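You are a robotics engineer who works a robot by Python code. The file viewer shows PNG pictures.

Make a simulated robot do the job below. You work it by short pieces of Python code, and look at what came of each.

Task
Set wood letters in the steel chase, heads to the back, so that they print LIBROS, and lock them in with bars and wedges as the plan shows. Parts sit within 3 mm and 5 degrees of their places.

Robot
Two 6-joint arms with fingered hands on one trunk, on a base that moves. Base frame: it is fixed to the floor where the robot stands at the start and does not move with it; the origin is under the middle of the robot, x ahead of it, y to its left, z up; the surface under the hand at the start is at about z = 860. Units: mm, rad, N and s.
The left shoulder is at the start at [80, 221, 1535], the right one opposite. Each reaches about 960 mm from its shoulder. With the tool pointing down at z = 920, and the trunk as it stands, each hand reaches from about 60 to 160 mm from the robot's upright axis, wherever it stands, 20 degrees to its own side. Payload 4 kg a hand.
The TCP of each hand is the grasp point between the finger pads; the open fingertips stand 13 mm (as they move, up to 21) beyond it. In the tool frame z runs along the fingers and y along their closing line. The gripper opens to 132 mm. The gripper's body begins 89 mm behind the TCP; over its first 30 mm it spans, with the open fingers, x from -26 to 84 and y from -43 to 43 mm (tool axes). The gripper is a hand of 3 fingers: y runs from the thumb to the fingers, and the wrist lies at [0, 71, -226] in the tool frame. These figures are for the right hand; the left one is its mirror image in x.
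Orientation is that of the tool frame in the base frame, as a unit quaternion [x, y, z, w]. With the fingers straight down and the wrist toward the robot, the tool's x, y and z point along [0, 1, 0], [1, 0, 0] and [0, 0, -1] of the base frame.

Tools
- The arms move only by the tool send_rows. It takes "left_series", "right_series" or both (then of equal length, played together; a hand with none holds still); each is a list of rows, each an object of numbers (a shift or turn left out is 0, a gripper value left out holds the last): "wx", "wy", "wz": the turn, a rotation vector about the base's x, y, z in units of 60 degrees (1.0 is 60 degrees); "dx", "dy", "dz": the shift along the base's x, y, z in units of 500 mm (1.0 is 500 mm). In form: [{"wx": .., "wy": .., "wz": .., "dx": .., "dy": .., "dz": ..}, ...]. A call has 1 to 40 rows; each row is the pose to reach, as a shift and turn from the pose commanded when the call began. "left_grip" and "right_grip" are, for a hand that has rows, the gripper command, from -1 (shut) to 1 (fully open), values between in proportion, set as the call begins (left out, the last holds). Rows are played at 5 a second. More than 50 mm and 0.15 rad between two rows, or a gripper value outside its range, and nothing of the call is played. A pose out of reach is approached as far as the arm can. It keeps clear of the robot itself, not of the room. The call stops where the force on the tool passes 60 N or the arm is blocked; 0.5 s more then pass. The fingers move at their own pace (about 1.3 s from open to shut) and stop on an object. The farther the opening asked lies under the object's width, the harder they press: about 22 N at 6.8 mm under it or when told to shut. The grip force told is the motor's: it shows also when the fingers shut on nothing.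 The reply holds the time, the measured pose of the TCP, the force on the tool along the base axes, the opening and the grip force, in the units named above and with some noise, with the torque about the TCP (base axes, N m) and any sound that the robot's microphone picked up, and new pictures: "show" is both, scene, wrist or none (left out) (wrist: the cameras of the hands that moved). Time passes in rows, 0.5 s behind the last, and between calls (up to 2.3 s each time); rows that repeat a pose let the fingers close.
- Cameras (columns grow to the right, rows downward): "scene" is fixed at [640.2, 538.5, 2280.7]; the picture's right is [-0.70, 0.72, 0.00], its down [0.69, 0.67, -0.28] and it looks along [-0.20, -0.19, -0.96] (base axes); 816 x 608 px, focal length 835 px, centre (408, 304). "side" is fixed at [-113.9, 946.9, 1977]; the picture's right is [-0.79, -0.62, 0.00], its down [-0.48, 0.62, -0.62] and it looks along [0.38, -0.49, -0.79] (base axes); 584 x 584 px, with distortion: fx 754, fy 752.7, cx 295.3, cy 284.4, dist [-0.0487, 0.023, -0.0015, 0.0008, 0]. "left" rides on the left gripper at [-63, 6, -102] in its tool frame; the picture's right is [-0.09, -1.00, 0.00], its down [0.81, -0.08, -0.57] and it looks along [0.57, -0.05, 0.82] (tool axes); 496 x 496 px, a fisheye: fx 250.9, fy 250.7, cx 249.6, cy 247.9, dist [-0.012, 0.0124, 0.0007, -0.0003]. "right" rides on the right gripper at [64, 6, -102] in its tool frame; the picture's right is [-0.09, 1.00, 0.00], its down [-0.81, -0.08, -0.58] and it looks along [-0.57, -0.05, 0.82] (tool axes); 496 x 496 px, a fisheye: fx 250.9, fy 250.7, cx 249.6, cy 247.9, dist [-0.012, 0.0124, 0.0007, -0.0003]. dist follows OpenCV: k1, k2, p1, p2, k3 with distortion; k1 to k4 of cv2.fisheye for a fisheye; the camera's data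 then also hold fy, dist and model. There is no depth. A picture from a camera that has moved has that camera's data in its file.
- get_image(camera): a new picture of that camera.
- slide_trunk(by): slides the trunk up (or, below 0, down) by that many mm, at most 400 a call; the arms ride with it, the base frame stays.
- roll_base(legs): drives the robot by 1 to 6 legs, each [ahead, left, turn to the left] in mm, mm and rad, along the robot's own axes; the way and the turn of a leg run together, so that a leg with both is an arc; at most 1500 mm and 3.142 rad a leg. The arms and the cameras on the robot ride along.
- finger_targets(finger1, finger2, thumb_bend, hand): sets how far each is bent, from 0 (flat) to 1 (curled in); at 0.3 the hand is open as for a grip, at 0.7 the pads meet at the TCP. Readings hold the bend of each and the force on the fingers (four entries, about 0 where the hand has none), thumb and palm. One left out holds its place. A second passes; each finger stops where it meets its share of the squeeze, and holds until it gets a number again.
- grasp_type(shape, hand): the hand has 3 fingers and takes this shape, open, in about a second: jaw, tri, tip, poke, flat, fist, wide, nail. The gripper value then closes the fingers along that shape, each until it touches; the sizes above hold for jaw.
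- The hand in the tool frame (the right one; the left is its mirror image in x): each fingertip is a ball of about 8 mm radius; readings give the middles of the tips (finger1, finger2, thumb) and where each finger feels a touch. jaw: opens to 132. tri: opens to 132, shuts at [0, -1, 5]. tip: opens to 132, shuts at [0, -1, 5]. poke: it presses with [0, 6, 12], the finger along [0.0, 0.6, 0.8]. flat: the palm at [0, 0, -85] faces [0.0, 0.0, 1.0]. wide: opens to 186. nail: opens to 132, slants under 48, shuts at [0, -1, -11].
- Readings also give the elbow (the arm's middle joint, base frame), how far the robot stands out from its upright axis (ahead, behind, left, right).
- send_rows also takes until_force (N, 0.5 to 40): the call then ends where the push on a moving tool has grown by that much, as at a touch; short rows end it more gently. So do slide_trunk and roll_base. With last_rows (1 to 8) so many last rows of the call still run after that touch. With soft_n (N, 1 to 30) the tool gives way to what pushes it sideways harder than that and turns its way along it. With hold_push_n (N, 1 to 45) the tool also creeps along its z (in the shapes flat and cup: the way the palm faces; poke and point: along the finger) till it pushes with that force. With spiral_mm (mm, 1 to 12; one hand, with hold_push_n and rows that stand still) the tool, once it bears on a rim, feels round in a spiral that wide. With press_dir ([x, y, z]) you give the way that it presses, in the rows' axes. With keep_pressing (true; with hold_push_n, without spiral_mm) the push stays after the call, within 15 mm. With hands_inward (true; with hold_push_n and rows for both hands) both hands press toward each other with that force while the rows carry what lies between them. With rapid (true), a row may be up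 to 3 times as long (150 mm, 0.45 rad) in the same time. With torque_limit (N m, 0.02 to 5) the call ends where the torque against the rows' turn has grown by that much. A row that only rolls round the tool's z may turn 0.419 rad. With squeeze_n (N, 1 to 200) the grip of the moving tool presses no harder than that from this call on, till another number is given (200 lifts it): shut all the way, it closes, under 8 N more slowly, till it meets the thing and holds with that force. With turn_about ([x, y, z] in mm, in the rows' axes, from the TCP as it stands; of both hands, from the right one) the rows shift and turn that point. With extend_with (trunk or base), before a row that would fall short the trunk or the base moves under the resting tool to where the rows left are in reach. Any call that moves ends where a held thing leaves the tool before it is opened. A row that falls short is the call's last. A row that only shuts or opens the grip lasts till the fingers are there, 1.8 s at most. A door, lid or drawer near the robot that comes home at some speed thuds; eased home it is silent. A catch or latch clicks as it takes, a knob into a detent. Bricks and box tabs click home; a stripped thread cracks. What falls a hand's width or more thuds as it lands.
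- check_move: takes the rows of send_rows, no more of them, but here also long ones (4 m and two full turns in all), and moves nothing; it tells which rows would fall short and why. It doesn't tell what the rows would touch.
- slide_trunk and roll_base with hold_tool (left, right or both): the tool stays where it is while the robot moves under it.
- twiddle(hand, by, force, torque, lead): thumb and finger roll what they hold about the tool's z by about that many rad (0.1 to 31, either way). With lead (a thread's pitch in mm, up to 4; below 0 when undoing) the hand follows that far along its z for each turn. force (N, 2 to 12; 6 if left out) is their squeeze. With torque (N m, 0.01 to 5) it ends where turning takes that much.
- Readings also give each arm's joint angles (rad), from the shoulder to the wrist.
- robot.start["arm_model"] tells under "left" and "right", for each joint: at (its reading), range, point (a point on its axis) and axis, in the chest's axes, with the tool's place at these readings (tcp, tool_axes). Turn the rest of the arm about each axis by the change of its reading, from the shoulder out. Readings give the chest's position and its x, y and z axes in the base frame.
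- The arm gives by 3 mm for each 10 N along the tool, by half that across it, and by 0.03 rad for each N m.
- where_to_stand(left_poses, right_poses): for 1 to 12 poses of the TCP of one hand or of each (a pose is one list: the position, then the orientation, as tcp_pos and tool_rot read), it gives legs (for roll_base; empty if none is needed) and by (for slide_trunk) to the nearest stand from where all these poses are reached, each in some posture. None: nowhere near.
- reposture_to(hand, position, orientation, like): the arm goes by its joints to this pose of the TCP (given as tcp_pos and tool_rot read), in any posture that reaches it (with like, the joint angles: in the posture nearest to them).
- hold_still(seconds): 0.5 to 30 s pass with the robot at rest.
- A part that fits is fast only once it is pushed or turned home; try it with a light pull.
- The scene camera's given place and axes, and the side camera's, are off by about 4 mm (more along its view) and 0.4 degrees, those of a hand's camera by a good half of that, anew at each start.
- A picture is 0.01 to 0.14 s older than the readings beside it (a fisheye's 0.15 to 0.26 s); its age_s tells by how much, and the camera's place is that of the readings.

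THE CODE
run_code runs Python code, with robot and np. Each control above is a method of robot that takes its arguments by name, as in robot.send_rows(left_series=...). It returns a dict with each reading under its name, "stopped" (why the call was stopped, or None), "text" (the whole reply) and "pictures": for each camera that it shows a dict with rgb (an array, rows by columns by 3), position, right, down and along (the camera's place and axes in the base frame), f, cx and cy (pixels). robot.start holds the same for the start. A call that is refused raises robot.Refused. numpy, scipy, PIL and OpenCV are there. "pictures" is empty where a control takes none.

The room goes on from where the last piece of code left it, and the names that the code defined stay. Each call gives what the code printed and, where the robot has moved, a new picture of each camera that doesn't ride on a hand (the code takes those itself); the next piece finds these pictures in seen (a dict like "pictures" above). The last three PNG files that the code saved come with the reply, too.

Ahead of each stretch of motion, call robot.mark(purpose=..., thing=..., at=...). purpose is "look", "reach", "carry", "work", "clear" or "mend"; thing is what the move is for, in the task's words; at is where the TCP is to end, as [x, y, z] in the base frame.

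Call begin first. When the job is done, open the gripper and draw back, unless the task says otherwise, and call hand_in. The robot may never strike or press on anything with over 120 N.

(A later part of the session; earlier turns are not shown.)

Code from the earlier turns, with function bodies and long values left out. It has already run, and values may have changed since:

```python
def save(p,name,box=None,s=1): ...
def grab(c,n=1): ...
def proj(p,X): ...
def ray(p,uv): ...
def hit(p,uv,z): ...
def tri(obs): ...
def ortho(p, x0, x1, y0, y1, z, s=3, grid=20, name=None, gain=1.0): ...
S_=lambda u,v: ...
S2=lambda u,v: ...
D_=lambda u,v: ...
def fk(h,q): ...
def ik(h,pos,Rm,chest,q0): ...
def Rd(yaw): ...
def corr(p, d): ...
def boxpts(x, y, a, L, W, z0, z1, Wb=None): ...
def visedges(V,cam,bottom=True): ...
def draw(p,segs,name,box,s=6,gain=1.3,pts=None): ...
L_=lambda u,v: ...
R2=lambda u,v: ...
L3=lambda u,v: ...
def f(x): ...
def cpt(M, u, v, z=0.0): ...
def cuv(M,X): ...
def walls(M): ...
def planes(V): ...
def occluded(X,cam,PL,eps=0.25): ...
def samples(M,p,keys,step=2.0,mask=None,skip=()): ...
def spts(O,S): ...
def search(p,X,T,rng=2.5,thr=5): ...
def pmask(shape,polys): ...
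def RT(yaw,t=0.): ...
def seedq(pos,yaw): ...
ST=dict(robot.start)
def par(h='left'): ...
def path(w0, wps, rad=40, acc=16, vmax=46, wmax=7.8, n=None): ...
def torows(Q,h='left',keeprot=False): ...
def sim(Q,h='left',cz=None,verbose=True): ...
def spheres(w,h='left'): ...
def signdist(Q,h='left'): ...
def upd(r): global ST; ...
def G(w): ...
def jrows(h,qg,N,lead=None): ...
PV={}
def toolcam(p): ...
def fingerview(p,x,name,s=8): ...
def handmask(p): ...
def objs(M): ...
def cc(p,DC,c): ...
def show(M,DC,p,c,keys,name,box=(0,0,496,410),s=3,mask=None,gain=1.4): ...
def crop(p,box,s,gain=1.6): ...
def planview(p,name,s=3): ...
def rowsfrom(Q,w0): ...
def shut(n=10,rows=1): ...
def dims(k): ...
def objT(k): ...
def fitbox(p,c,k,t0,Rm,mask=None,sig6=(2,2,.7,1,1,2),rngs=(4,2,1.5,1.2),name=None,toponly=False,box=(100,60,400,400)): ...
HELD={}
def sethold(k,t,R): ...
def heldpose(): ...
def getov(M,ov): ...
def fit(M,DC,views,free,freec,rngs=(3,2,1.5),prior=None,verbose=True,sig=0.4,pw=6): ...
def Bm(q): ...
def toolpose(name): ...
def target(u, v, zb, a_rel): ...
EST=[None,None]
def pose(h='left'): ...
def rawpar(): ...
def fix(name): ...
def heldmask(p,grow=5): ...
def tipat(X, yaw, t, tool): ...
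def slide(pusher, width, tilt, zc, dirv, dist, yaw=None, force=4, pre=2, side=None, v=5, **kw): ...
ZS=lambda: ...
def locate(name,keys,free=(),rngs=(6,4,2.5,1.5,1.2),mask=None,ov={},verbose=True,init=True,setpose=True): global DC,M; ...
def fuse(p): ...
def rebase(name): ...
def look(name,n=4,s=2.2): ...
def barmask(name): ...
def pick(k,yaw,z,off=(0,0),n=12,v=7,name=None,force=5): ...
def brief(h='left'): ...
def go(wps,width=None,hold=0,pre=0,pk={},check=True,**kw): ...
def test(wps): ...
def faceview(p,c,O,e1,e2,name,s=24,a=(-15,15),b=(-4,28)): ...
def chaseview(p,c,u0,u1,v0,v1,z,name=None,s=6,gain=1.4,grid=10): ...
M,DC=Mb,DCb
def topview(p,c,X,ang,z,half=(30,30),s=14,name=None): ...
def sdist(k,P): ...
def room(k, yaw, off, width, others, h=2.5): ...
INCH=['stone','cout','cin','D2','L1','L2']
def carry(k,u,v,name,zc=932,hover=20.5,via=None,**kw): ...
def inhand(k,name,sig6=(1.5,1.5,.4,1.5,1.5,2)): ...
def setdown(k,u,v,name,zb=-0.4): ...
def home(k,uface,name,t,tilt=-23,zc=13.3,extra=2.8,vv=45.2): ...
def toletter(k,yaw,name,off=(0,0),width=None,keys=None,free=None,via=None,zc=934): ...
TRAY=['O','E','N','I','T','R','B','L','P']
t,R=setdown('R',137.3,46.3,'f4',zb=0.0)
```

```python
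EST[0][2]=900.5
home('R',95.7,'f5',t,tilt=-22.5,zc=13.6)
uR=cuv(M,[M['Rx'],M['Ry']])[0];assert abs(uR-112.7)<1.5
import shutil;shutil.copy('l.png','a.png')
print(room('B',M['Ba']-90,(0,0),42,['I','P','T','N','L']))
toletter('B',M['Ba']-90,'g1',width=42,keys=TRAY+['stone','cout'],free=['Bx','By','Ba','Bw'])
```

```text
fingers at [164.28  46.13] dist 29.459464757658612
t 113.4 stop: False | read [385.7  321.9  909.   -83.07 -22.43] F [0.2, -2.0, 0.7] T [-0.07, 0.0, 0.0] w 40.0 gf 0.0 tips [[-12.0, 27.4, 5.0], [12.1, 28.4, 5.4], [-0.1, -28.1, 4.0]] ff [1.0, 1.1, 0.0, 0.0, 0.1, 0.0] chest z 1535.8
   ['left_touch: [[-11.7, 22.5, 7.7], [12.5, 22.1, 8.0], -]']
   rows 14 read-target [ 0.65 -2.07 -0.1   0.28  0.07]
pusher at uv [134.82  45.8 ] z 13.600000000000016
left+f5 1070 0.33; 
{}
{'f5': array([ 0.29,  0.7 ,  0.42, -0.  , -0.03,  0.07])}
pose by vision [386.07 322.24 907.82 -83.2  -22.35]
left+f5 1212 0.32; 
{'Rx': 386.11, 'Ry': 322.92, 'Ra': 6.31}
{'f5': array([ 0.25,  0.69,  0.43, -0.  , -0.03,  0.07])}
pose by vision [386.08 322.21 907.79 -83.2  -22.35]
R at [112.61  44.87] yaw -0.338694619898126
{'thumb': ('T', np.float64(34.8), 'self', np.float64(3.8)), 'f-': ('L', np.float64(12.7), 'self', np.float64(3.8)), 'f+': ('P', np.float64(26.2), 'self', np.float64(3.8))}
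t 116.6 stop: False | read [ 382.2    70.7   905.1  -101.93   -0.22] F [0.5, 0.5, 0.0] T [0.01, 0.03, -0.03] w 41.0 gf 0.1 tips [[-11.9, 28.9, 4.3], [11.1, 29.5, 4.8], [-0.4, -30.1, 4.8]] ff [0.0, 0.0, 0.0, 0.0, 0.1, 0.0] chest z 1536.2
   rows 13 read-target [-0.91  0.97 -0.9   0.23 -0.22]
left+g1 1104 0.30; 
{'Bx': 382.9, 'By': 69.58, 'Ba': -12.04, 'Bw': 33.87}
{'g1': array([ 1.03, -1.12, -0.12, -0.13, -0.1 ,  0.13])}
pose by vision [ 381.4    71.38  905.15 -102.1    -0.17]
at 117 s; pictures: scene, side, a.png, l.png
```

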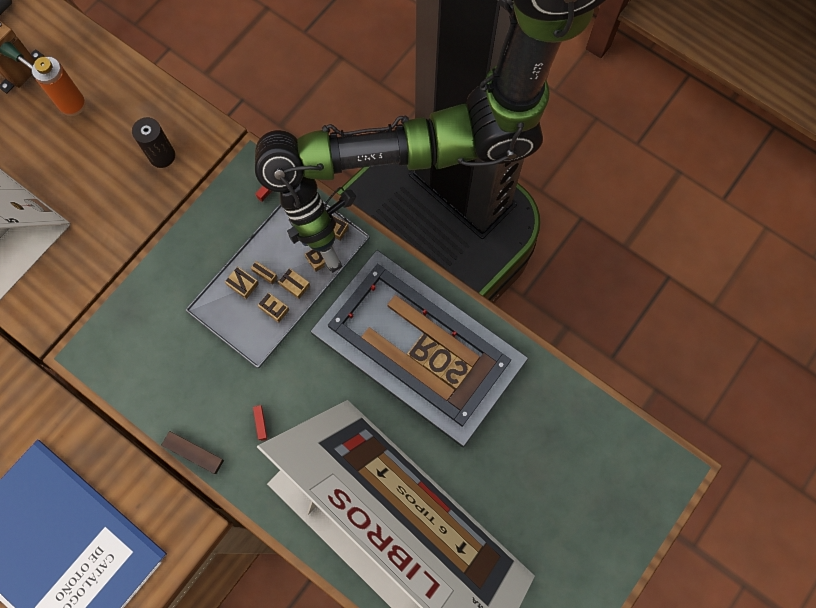

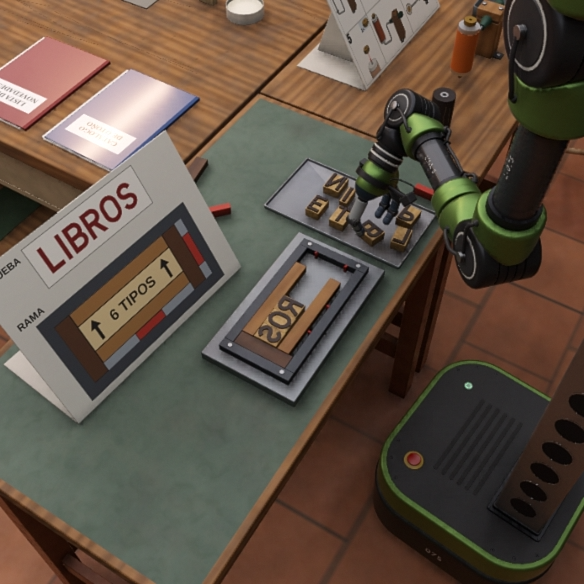

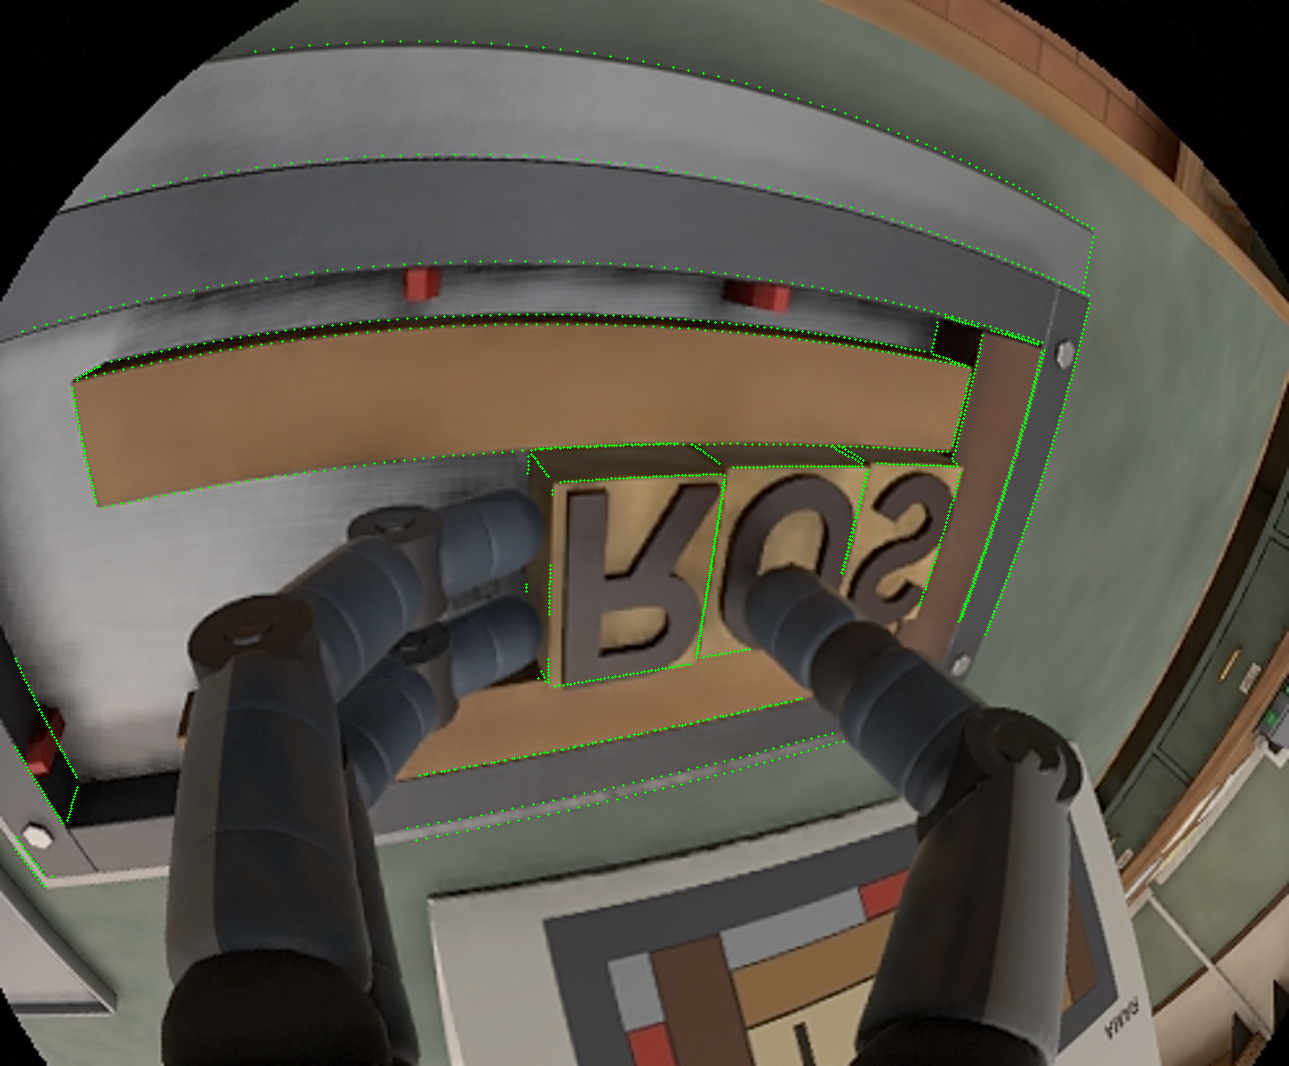

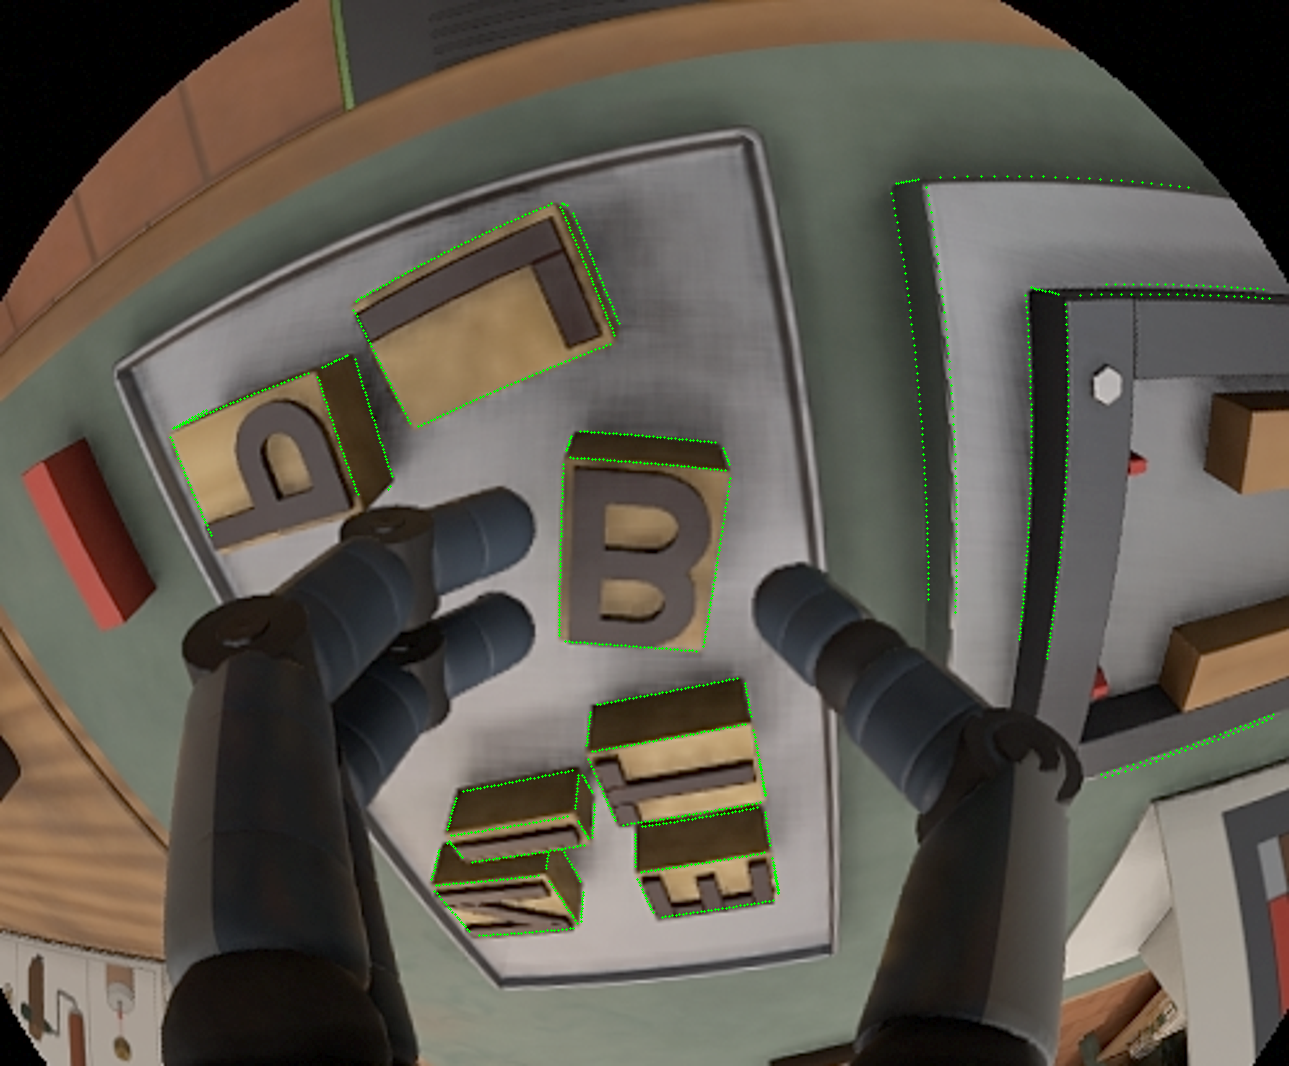

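```python
pick('B',M['Ba']-90,885.3,n=10,name='g2',v=6)
locate('g2',TRAY,['Bx','By','Ba'],rngs=(4,2.5,1.5,1.2));sethold('B',*objT('B'))
assert 28<ST['left_gripper_width']<35
TRAY.remove('B')
carry('B',171.2,46.3,'g3',zc=931);
```

```text
t 117.9 stop: False | read [ 384.3    69.    885.7  -101.93   -0.2 ] F [0.2, -0.2, 0.3] T [-0.01, -0.01, -0.02] w 41.0 gf 0.1 tips [[-11.9, 28.9, 4.3], [11.1, 29.5, 4.8], [-0.4, -30.1, 4.8]] ff [0.0, 0.0, 0.1, 0.0, 0.0, 0.0] chest z 1536.2
   rows 4 read-target [ 1.4  -0.58  0.4   0.11 -0.2 ]
t 119.1 stop: False | read [ 384.3    69.1   885.6  -101.93   -0.22] F [-0.7, 0.1, 0.1] T [-0.03, 0.03, -0.01] w 30.5 gf 10.4 tips [[-12.2, 24.0, 4.9], [12.2, 23.5, 5.1], [-0.1, -22.5, 3.4]] ff [4.9, 4.9, 0.0, 0.0, 9.9, 0.0] chest z 1536.2
   ['left_mean force: [0.25, 0.09, 0.16]', 'left_touch: [[-12.9, 18.1, 4.9], [10.4, 19.2, 5.1], [0.2, -16.3, 3.4]]']
left+g2 850 0.29; 
{'Bx': 382.76, 'By': 68.35, 'Ba': -12.38}
{'g2': array([ 0.44, -1.07, -0.07, -0.12, -0.13,  0.14])}
pose by vision [ 382.94   69.52  885.75 -102.14   -0.18]
in hand [0.06 1.19 1.67] axis yaw in tool 0.24 up [0.001, -0.003, -1.0]
t 122.2 stop: False | read [392.2  265.3  922.9  -83.23  -0.11] F [0.4, -0.4, -0.1] T [0.02, -0.02, -0.05] w 30.2 gf 9.6 tips [[-12.2, 24.0, 4.9], [12.2, 23.5, 5.1], [-0.1, -22.5, 3.4]] ff [4.7, 4.9, 0.0, 0.0, 9.7, 0.0] chest z 1535.2
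   ['left_touch: [[-12.0, 17.7, 5.4], [11.2, 17.7, 4.9], [-0.6, -16.5, 4.4]]']
   rows 10 read-target [ 0.93 -0.43  1.12 -0.12 -0.11]
left+g3 1310 0.29; 
{}
{'g3': array([ 0.74,  0.47,  0.33,  0.  , -0.11,  0.01])}
pose by vision [392.63 265.91 922.39 -83.31   0.06]
fitbox B n 168 med 0.26 d [ 0.06 -0.04  0.12  0.02 -0.02 -0.32]
in hand [0.12 1.23 1.56] axis yaw in tool 0.56 up [0.001, -0.003, -1.0]
B top uv [171.21  44.87] foot uv [171.29  44.82] foot z 21.2 yaw -0.52
at 122 s; pictures: scene, side, l.png
```

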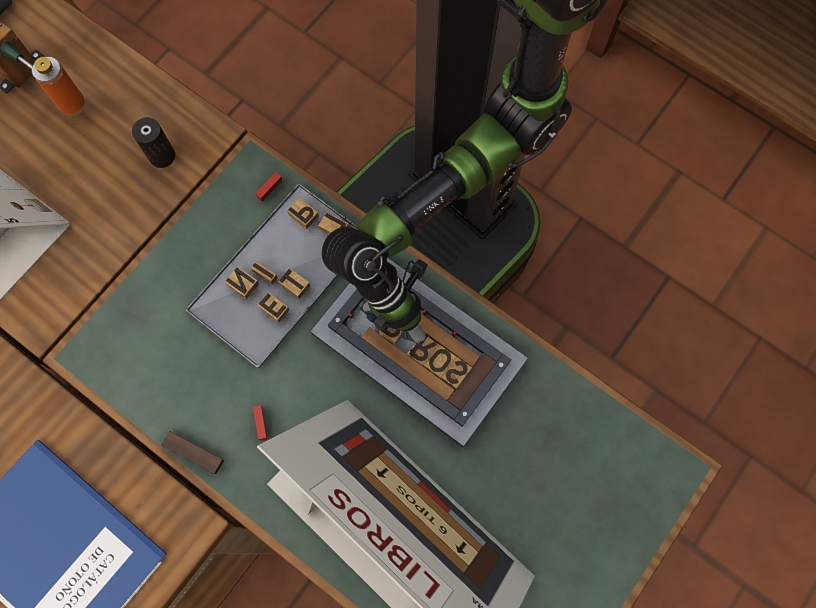

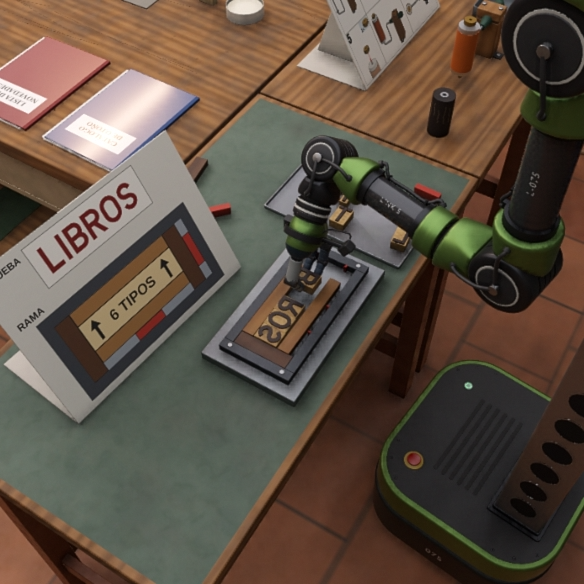

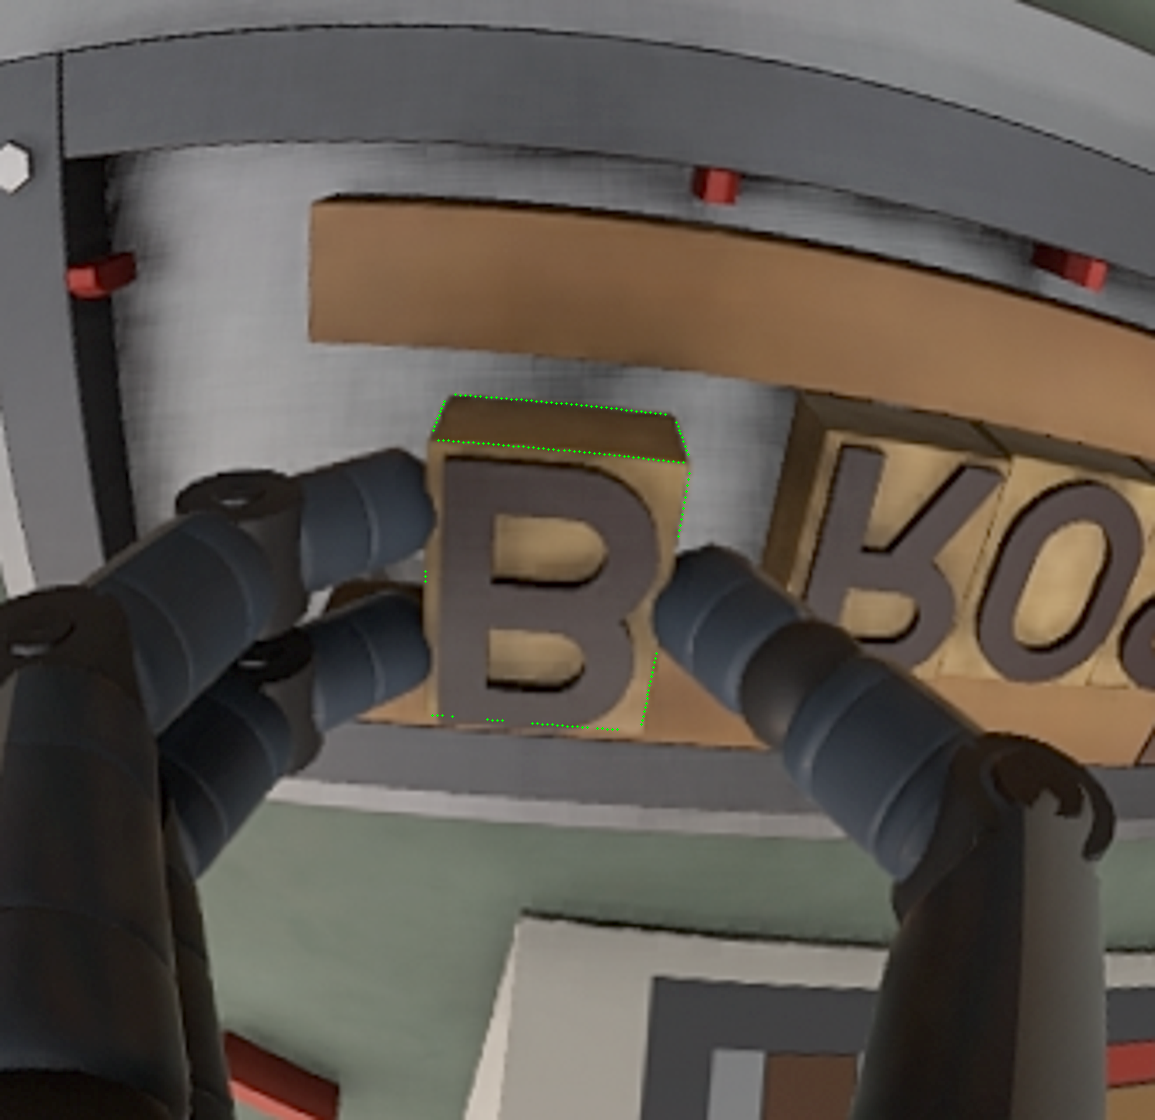

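```python
import inspect
print(par(), HELD, EST)
```

```text
[392.63 265.91 922.39 -83.31   0.06] {'k': 'B', 't': array([0.12, 1.23, 1.56]), 'R': array([[ 1.  ,  0.01,  0.  ],
       [ 0.01, -1.  , -0.  ],
       [ 0.  ,  0.  , -1.  ]])} [array([392.63, 265.91, 922.39]), array([[ 0.99,  0.12,  0.  ],
       [ 0.12, -0.99, -0.  ],
       [ 0.  ,  0.  , -1.  ]])]
at 122 s; pictures: none, as the robot has not moved
```

```python
t,R=setdown('B',171.2,46.3,'g4',zb=0.3)
```

```text
t 123.5 stop: False | read [390.9  263.4  902.6  -82.78   0.01] F [-0.2, 0.4, 0.0] T [0.0, 0.02, -0.01] w 30.2 gf 9.8 tips [[-12.2, 24.0, 4.9], [12.2, 23.5, 5.1], [-0.1, -22.5, 3.4]] ff [4.6, 4.9, 0.0, 0.0, 9.8, 0.0] chest z 1535.2
   ['left_touch: [[-12.0, 17.8, 5.2], [10.3, 18.1, 5.2], [0.3, -16.0, 4.3]]']
   rows 4 read-target [-0.3  -2.36  1.13  0.01  0.01]
left+g4 1250 0.31; 
{}
{'g4': array([ 0.57,  0.68, -0.72,  0.09, -0.1 ,  0.07])}
pose by vision [391.08 263.9  903.08 -82.86   0.07]
fitbox B n 178 med 0.26 d [ 0.19  0.13  0.31 -0.26 -1.78  0.06]
in hand [0.31 1.1  1.25] axis yaw in tool 0.50 up [-0.03, -0.008, -1.0]
B top uv [172.91  46.45] foot uv [173.08  45.84] foot z 2.2 yaw -0.01
at 124 s; pictures: scene, side, l.png
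```

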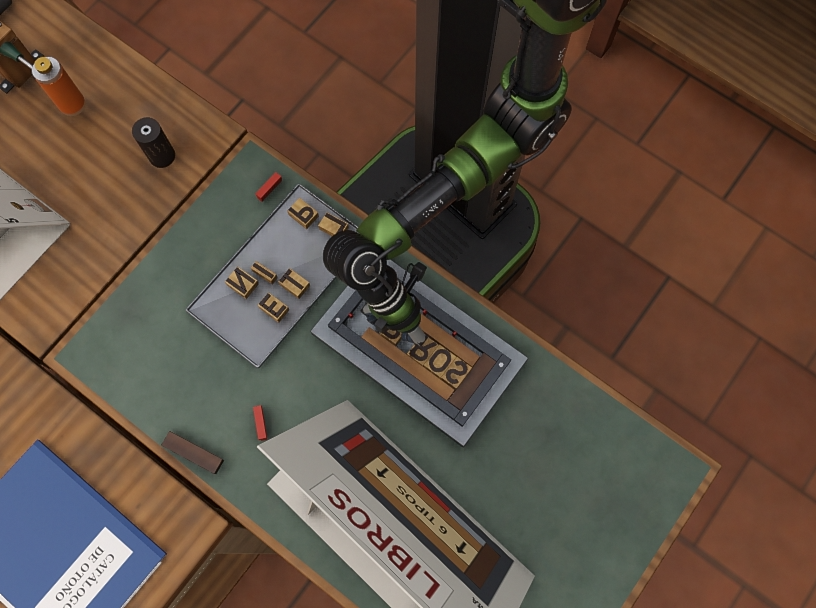

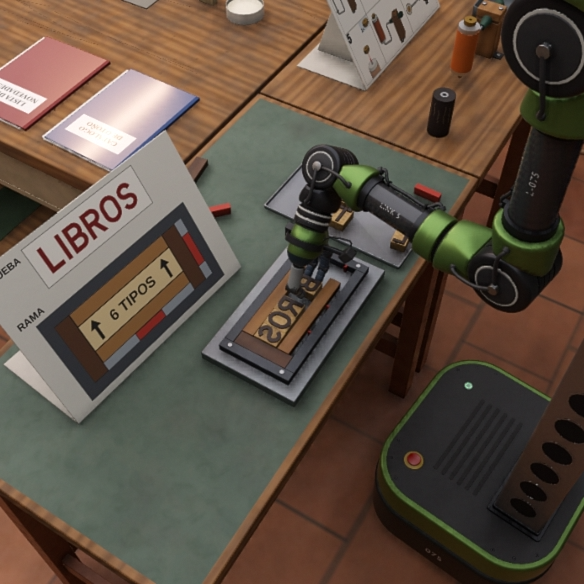

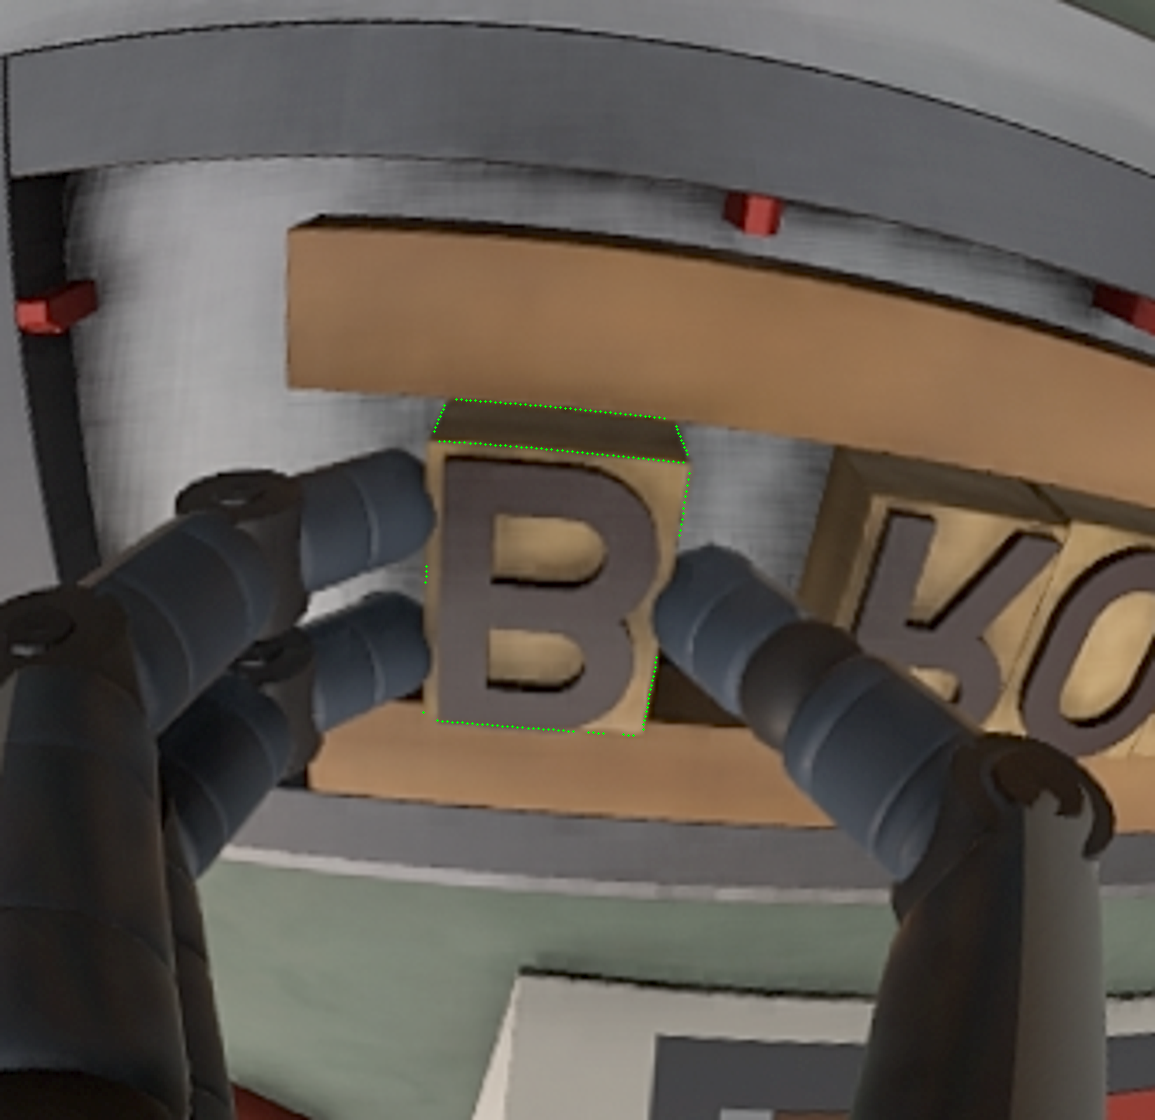

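```python
EST[0][2]-=0.6
home('B',129.6,'g5',t,tilt=-22.5,zc=13.6)
```

```text
fingers at [199.25  46.53] dist 30.583293827984125
t 127.5 stop: False | read [389.5  290.1  910.   -82.72 -22.54] F [1.0, -1.9, 0.7] T [0.0, 0.0, 0.01] w 39.8 gf 0.0 tips [[-12.0, 29.2, 5.1], [12.8, 29.1, 4.7], [-0.4, -27.8, 4.4]] ff [0.7, 0.9, 0.1, 0.1, 0.0, 0.1] chest z 1535.6
   ['left_touch: [[-11.4, 21.3, 8.5], [12.0, 21.8, 7.8], -]']
   rows 14 read-target [ 0.53 -0.23  0.91  0.63 -0.04]
pusher at uv [168.67  45.8 ] z 13.600000000000016
left+g5 1241 0.35; 
{}
{'g5': array([ 0.4 , -0.04,  0.83, -0.03, -0.06,  0.07])}
pose by vision [389.53 290.17 908.73 -82.83 -22.39]
left+g5 1350 0.34; 
{'Bx': 388.96, 'By': 289.16, 'Ba': 6.12}
{'g5': array([ 0.42, -0.04,  0.85, -0.02, -0.08,  0.07])}
pose by vision [389.54 290.18 908.7  -82.84 -22.38]
B at [146.47  45.95] yaw -0.5276467731472936
at 127 s; pictures: scene, side, l.png
```

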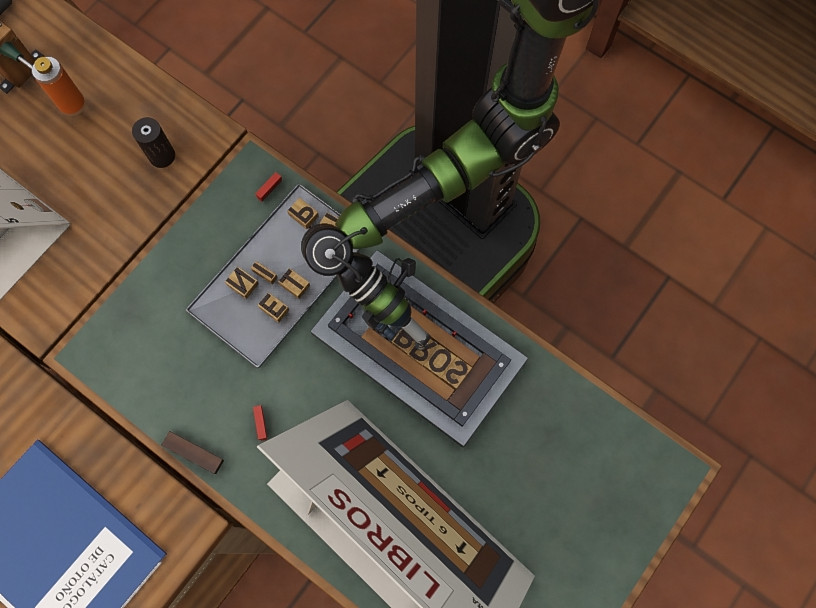

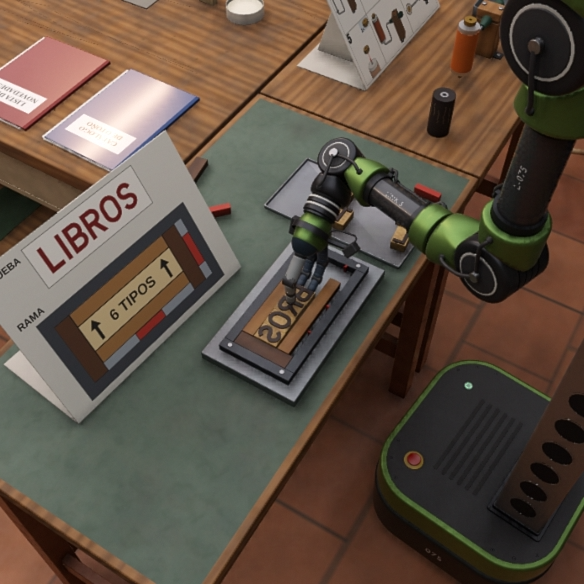

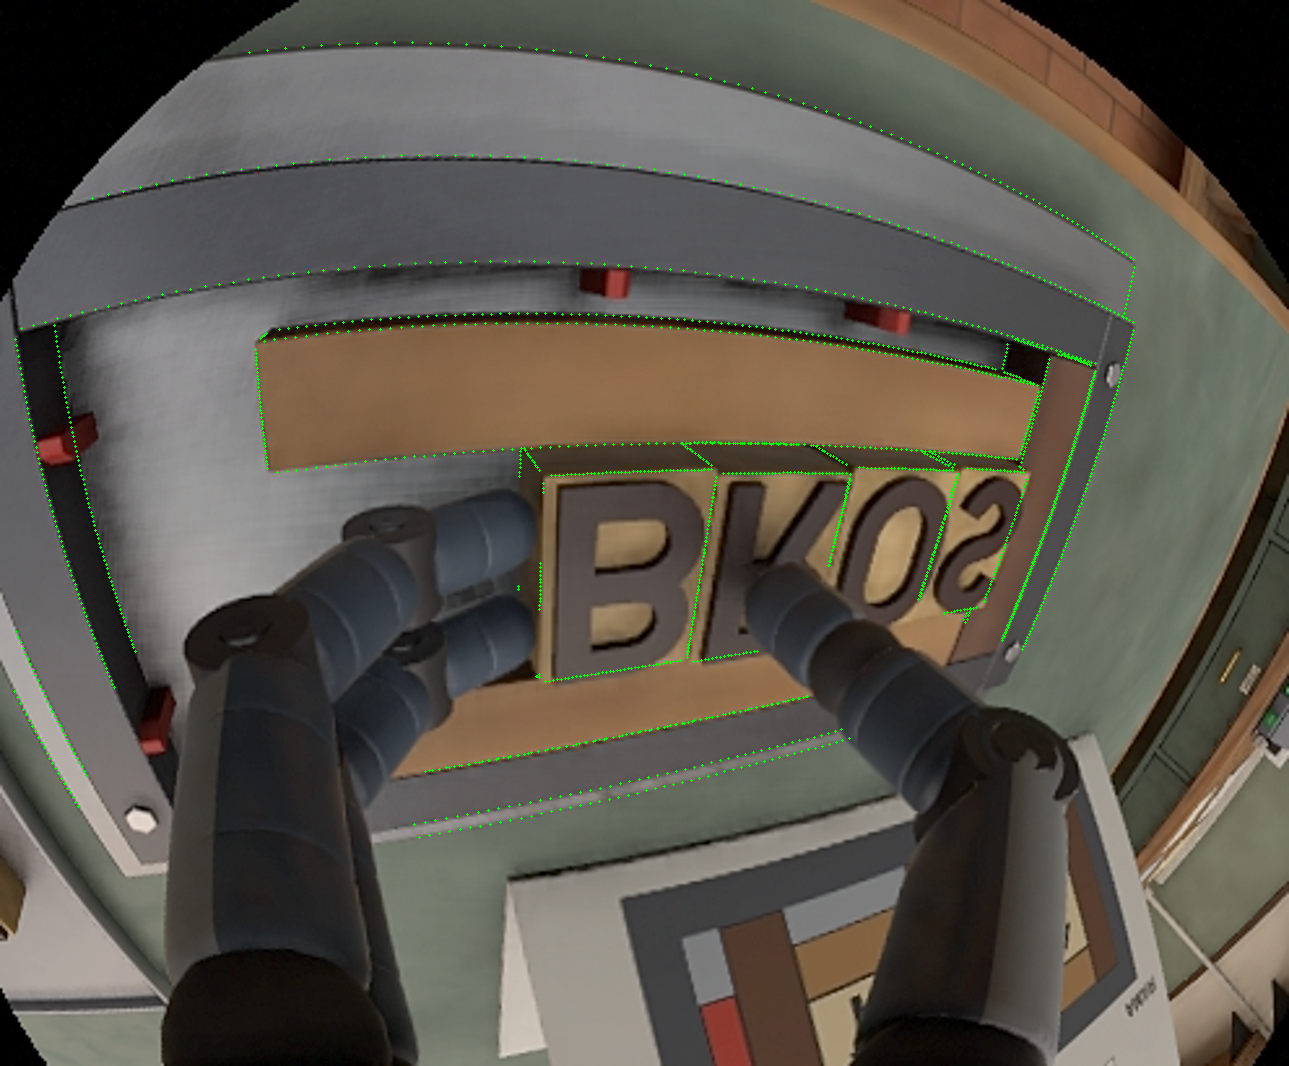

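```python
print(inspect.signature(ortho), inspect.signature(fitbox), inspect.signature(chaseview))
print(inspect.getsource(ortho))
print(TRAY,INCH,list(PV.keys()))
for k in ['E','N','I','T','L','P']: print(k,[round(M[k+c],2) for c in 'xyaw'],dims(k))
for yaw in (-170,-165,-175):
  for off in (-8,-10.5,-13):
    for oy in (0,):
      print(yaw,off,oy,room('I',yaw,(off,oy),19.5,['N','T','E']))
import matplotlib
```

```text
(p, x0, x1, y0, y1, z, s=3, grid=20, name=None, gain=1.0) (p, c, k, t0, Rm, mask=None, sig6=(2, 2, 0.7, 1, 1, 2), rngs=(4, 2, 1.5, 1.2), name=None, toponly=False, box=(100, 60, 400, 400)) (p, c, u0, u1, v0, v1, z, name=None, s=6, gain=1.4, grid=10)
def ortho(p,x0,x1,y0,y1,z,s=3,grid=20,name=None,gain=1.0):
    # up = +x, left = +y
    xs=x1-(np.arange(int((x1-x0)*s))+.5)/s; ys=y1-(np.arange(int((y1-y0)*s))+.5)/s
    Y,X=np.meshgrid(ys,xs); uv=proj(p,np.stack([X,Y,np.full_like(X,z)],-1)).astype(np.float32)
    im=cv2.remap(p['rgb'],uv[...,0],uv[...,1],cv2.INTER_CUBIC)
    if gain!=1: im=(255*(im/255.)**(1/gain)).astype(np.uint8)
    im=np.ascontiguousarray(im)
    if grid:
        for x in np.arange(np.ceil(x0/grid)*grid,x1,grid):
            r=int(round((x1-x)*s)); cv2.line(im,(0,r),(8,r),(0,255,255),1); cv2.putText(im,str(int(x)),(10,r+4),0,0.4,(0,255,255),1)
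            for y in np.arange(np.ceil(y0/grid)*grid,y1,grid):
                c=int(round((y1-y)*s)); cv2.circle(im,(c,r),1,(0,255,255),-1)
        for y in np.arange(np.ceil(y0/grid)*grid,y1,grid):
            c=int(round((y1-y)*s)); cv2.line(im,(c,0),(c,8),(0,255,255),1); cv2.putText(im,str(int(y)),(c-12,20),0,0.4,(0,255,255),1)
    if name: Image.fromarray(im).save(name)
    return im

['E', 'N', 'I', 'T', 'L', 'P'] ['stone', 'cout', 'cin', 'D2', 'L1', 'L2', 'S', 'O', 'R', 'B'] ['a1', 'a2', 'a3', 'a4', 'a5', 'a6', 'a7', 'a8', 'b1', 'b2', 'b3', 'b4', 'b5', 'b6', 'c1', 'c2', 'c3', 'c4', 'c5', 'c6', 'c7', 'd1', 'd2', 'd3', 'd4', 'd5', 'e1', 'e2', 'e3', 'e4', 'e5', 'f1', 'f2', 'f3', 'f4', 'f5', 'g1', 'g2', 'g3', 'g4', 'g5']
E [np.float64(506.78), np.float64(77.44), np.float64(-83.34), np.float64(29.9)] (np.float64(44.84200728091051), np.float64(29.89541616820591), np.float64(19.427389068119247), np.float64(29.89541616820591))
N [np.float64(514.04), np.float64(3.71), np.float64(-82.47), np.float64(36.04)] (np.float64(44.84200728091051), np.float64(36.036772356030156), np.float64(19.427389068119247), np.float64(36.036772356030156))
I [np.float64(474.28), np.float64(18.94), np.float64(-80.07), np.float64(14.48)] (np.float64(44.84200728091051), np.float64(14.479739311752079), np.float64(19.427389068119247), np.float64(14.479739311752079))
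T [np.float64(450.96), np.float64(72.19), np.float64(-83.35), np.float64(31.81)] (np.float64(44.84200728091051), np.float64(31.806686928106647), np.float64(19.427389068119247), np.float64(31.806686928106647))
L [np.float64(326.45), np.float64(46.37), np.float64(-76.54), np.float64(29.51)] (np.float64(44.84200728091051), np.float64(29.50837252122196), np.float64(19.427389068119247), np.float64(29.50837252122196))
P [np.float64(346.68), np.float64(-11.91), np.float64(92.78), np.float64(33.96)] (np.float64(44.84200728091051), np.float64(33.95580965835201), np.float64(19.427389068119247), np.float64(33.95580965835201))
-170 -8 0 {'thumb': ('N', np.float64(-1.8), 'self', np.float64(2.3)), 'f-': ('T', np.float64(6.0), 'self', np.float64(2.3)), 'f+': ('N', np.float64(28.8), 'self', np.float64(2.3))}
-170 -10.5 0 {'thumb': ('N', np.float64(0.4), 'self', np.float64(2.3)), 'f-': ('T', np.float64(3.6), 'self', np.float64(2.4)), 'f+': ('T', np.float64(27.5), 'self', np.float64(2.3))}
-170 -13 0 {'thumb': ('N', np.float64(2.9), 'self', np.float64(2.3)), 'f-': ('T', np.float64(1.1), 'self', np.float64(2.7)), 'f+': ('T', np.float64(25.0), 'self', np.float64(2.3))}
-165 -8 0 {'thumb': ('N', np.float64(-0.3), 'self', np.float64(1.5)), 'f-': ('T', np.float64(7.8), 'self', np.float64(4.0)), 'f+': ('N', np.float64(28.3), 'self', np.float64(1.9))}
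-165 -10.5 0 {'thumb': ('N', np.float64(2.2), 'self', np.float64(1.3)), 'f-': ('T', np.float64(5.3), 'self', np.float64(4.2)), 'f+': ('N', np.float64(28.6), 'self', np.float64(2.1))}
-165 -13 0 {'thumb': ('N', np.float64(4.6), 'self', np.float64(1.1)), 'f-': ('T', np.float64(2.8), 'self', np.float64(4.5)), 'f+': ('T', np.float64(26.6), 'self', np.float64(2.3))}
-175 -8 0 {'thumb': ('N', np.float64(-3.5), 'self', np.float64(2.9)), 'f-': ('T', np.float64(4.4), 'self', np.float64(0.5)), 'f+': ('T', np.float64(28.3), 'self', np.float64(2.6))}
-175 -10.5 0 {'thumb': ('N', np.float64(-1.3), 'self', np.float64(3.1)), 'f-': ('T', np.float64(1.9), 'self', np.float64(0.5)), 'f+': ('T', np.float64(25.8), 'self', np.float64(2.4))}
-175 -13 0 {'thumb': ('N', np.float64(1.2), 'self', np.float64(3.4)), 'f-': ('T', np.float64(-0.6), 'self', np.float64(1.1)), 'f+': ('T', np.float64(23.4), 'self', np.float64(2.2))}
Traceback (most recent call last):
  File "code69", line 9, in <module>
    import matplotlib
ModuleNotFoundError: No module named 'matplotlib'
at 127 s; pictures: none, as the robot has not moved
```

```python
for nm in ['g1','f1','e1']:
    p=PV[nm];print(nm,p['position'])
p=cc(PV['g1'],DC,'left+g1');ortho(p,300,560,-50,130,884.1,s=4.5,name='a.png',gain=1.2)
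p=cc(PV['f1'],DC,'left+f1');ortho(p,400,560,-50,130,884.1,s=6,name='b.png',gain=1.2)
```

```text
g1 [ 319.11   76.51 1007.66]
f1 [ 363.5    26.41 1007.82]
e1 [ 497.64   89.88 1008.41]
at 127 s; pictures: a.png, b.png
```

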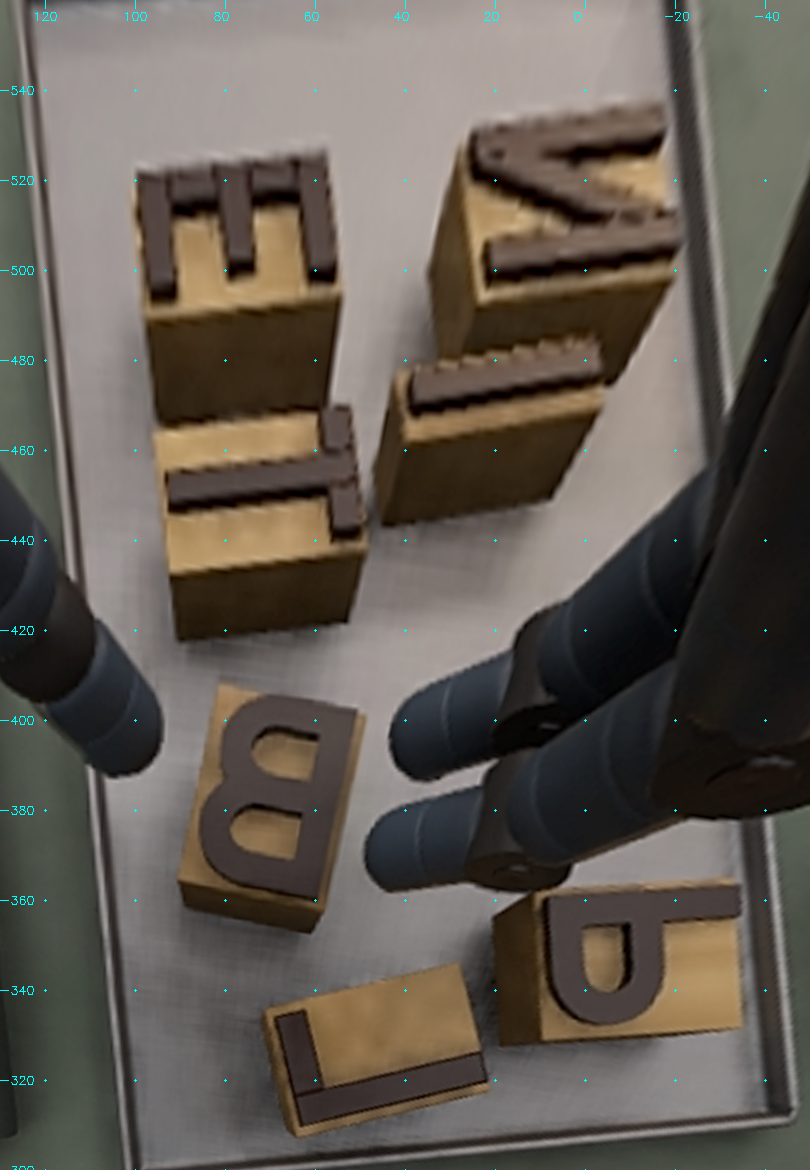

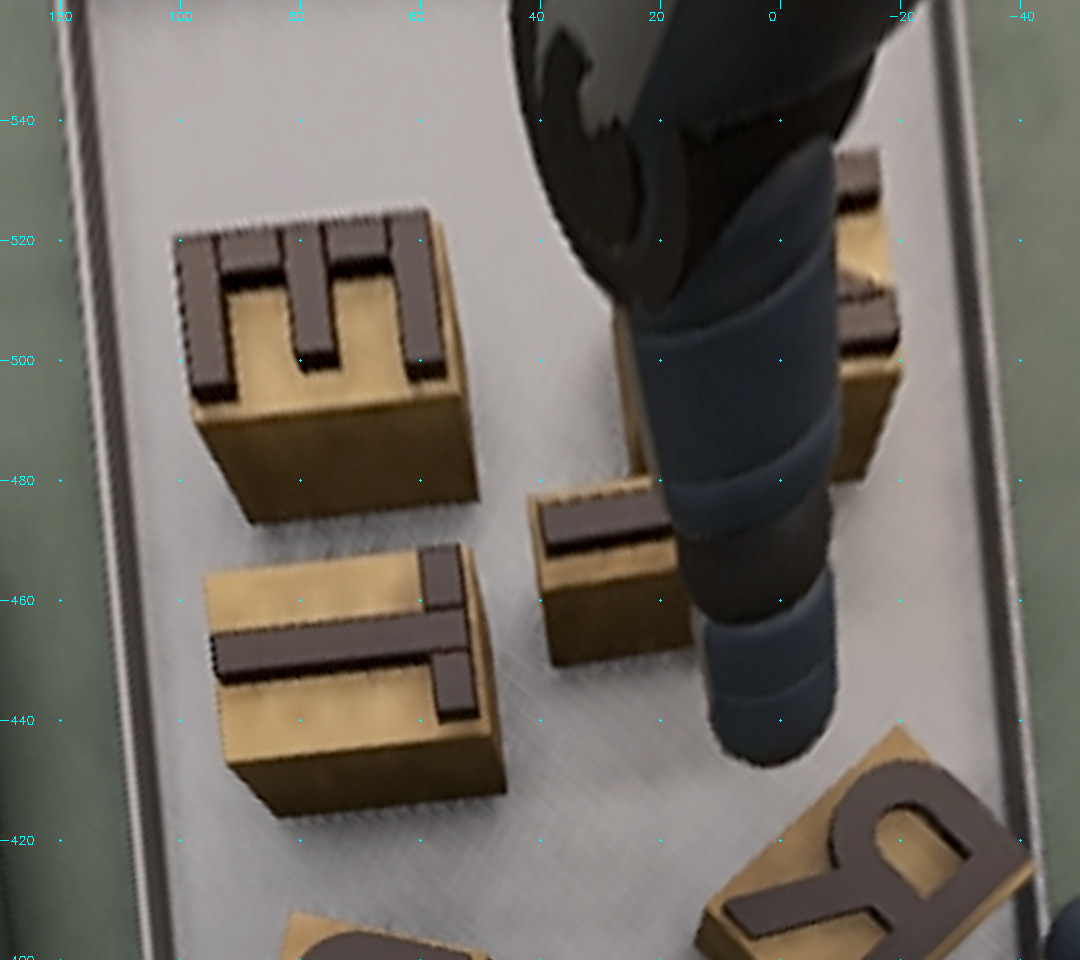

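```python
print(room('I',-168,(-11.5,0),19.5,['N','T','E']))
toletter('I',-168,'h1',off=(-11.5,0),width=19.5,keys=['E','N','I','T'],free=[k+c for k in 'IN' for c in 'xya'])
for yaw in (-170,-168,-166):
  for off in (-10.5,-11.5,-12.5): print(yaw,off,room('I',yaw,(off,0),19.5,['N','T','E']))
```

```text
{'thumb': ('N', np.float64(2.1), 'self', np.float64(1.9)), 'f-': ('T', np.float64(3.2), 'self', np.float64(3.2)), 'f+': ('T', np.float64(27.1), 'self', np.float64(2.3))}
t 131.8 stop: False | read [ 469.9    29.4   906.5  -168.07   -0.14] F [-0.3, -0.1, 0.2] T [-0.03, 0.0, -0.01] w 19.7 gf 0.1 tips [[-11.6, 18.3, 5.1], [11.7, 18.0, 4.9], [-0.5, -18.5, 3.9]] ff [0.0, 0.0, 0.1, 0.0, 0.0, 0.0] chest z 1535.6
   rows 19 read-target [-1.99 -0.79  0.5  -0.07 -0.14]
left+h1 464 0.26; 
{'Ix': 473.22, 'Iy': 18.65, 'Ia': -79.72, 'Nx': 514.4, 'Ny': 2.48, 'Na': -83.18}
{'h1': array([-0.06, -0.29, -0.48, -0.  ,  0.  ,  0.06])}
pose by vision [ 469.53   30.58  906.21 -168.13   -0.17]
-170 -10.5 {'thumb': ('N', np.float64(1.4), 'self', np.float64(2.4)), 'f-': ('T', np.float64(3.7), 'self', np.float64(2.2)), 'f+': ('T', np.float64(27.7), 'self', np.float64(2.3))}
-170 -11.5 {'thumb': ('N', np.float64(2.4), 'self', np.float64(2.4)), 'f-': ('T', np.float64(2.7), 'self', np.float64(2.3)), 'f+': ('T', np.float64(26.7), 'self', np.float64(2.3))}
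-170 -12.5 {'thumb': ('N', np.float64(3.4), 'self', np.float64(2.4)), 'f-': ('T', np.float64(1.7), 'self', np.float64(2.4)), 'f+': ('T', np.float64(25.7), 'self', np.float64(2.3))}
-168 -10.5 {'thumb': ('N', np.float64(2.2), 'self', np.float64(2.0)), 'f-': ('T', np.float64(4.4), 'self', np.float64(3.0)), 'f+': ('T', np.float64(28.3), 'self', np.float64(2.3))}
-168 -11.5 {'thumb': ('N', np.float64(3.2), 'self', np.float64(2.0)), 'f-': ('T', np.float64(3.4), 'self', np.float64(3.0)), 'f+': ('T', np.float64(27.3), 'self', np.float64(2.3))}
-168 -12.5 {'thumb': ('N', np.float64(4.2), 'self', np.float64(1.9)), 'f-': ('T', np.float64(2.4), 'self', np.float64(3.1)), 'f+': ('T', np.float64(26.3), 'self', np.float64(2.3))}
-166 -10.5 {'thumb': ('N', np.float64(2.9), 'self', np.float64(1.6)), 'f-': ('T', np.float64(5.1), 'self', np.float64(3.7)), 'f+': ('T', np.float64(28.9), 'self', np.float64(2.2))}
-166 -11.5 {'thumb': ('N', np.float64(3.9), 'self', np.float64(1.5)), 'f-': ('T', np.float64(4.1), 'self', np.float64(3.8)), 'f+': ('T', np.float64(27.9), 'self', np.float64(2.2))}
-166 -12.5 {'thumb': ('N', np.float64(4.9), 'self', np.float64(1.5)), 'f-': ('T', np.float64(3.1), 'self', np.float64(3.9)), 'f+': ('T', np.float64(26.9), 'self', np.float64(2.3))}
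at 132 s; pictures: scene, side, l.png
```

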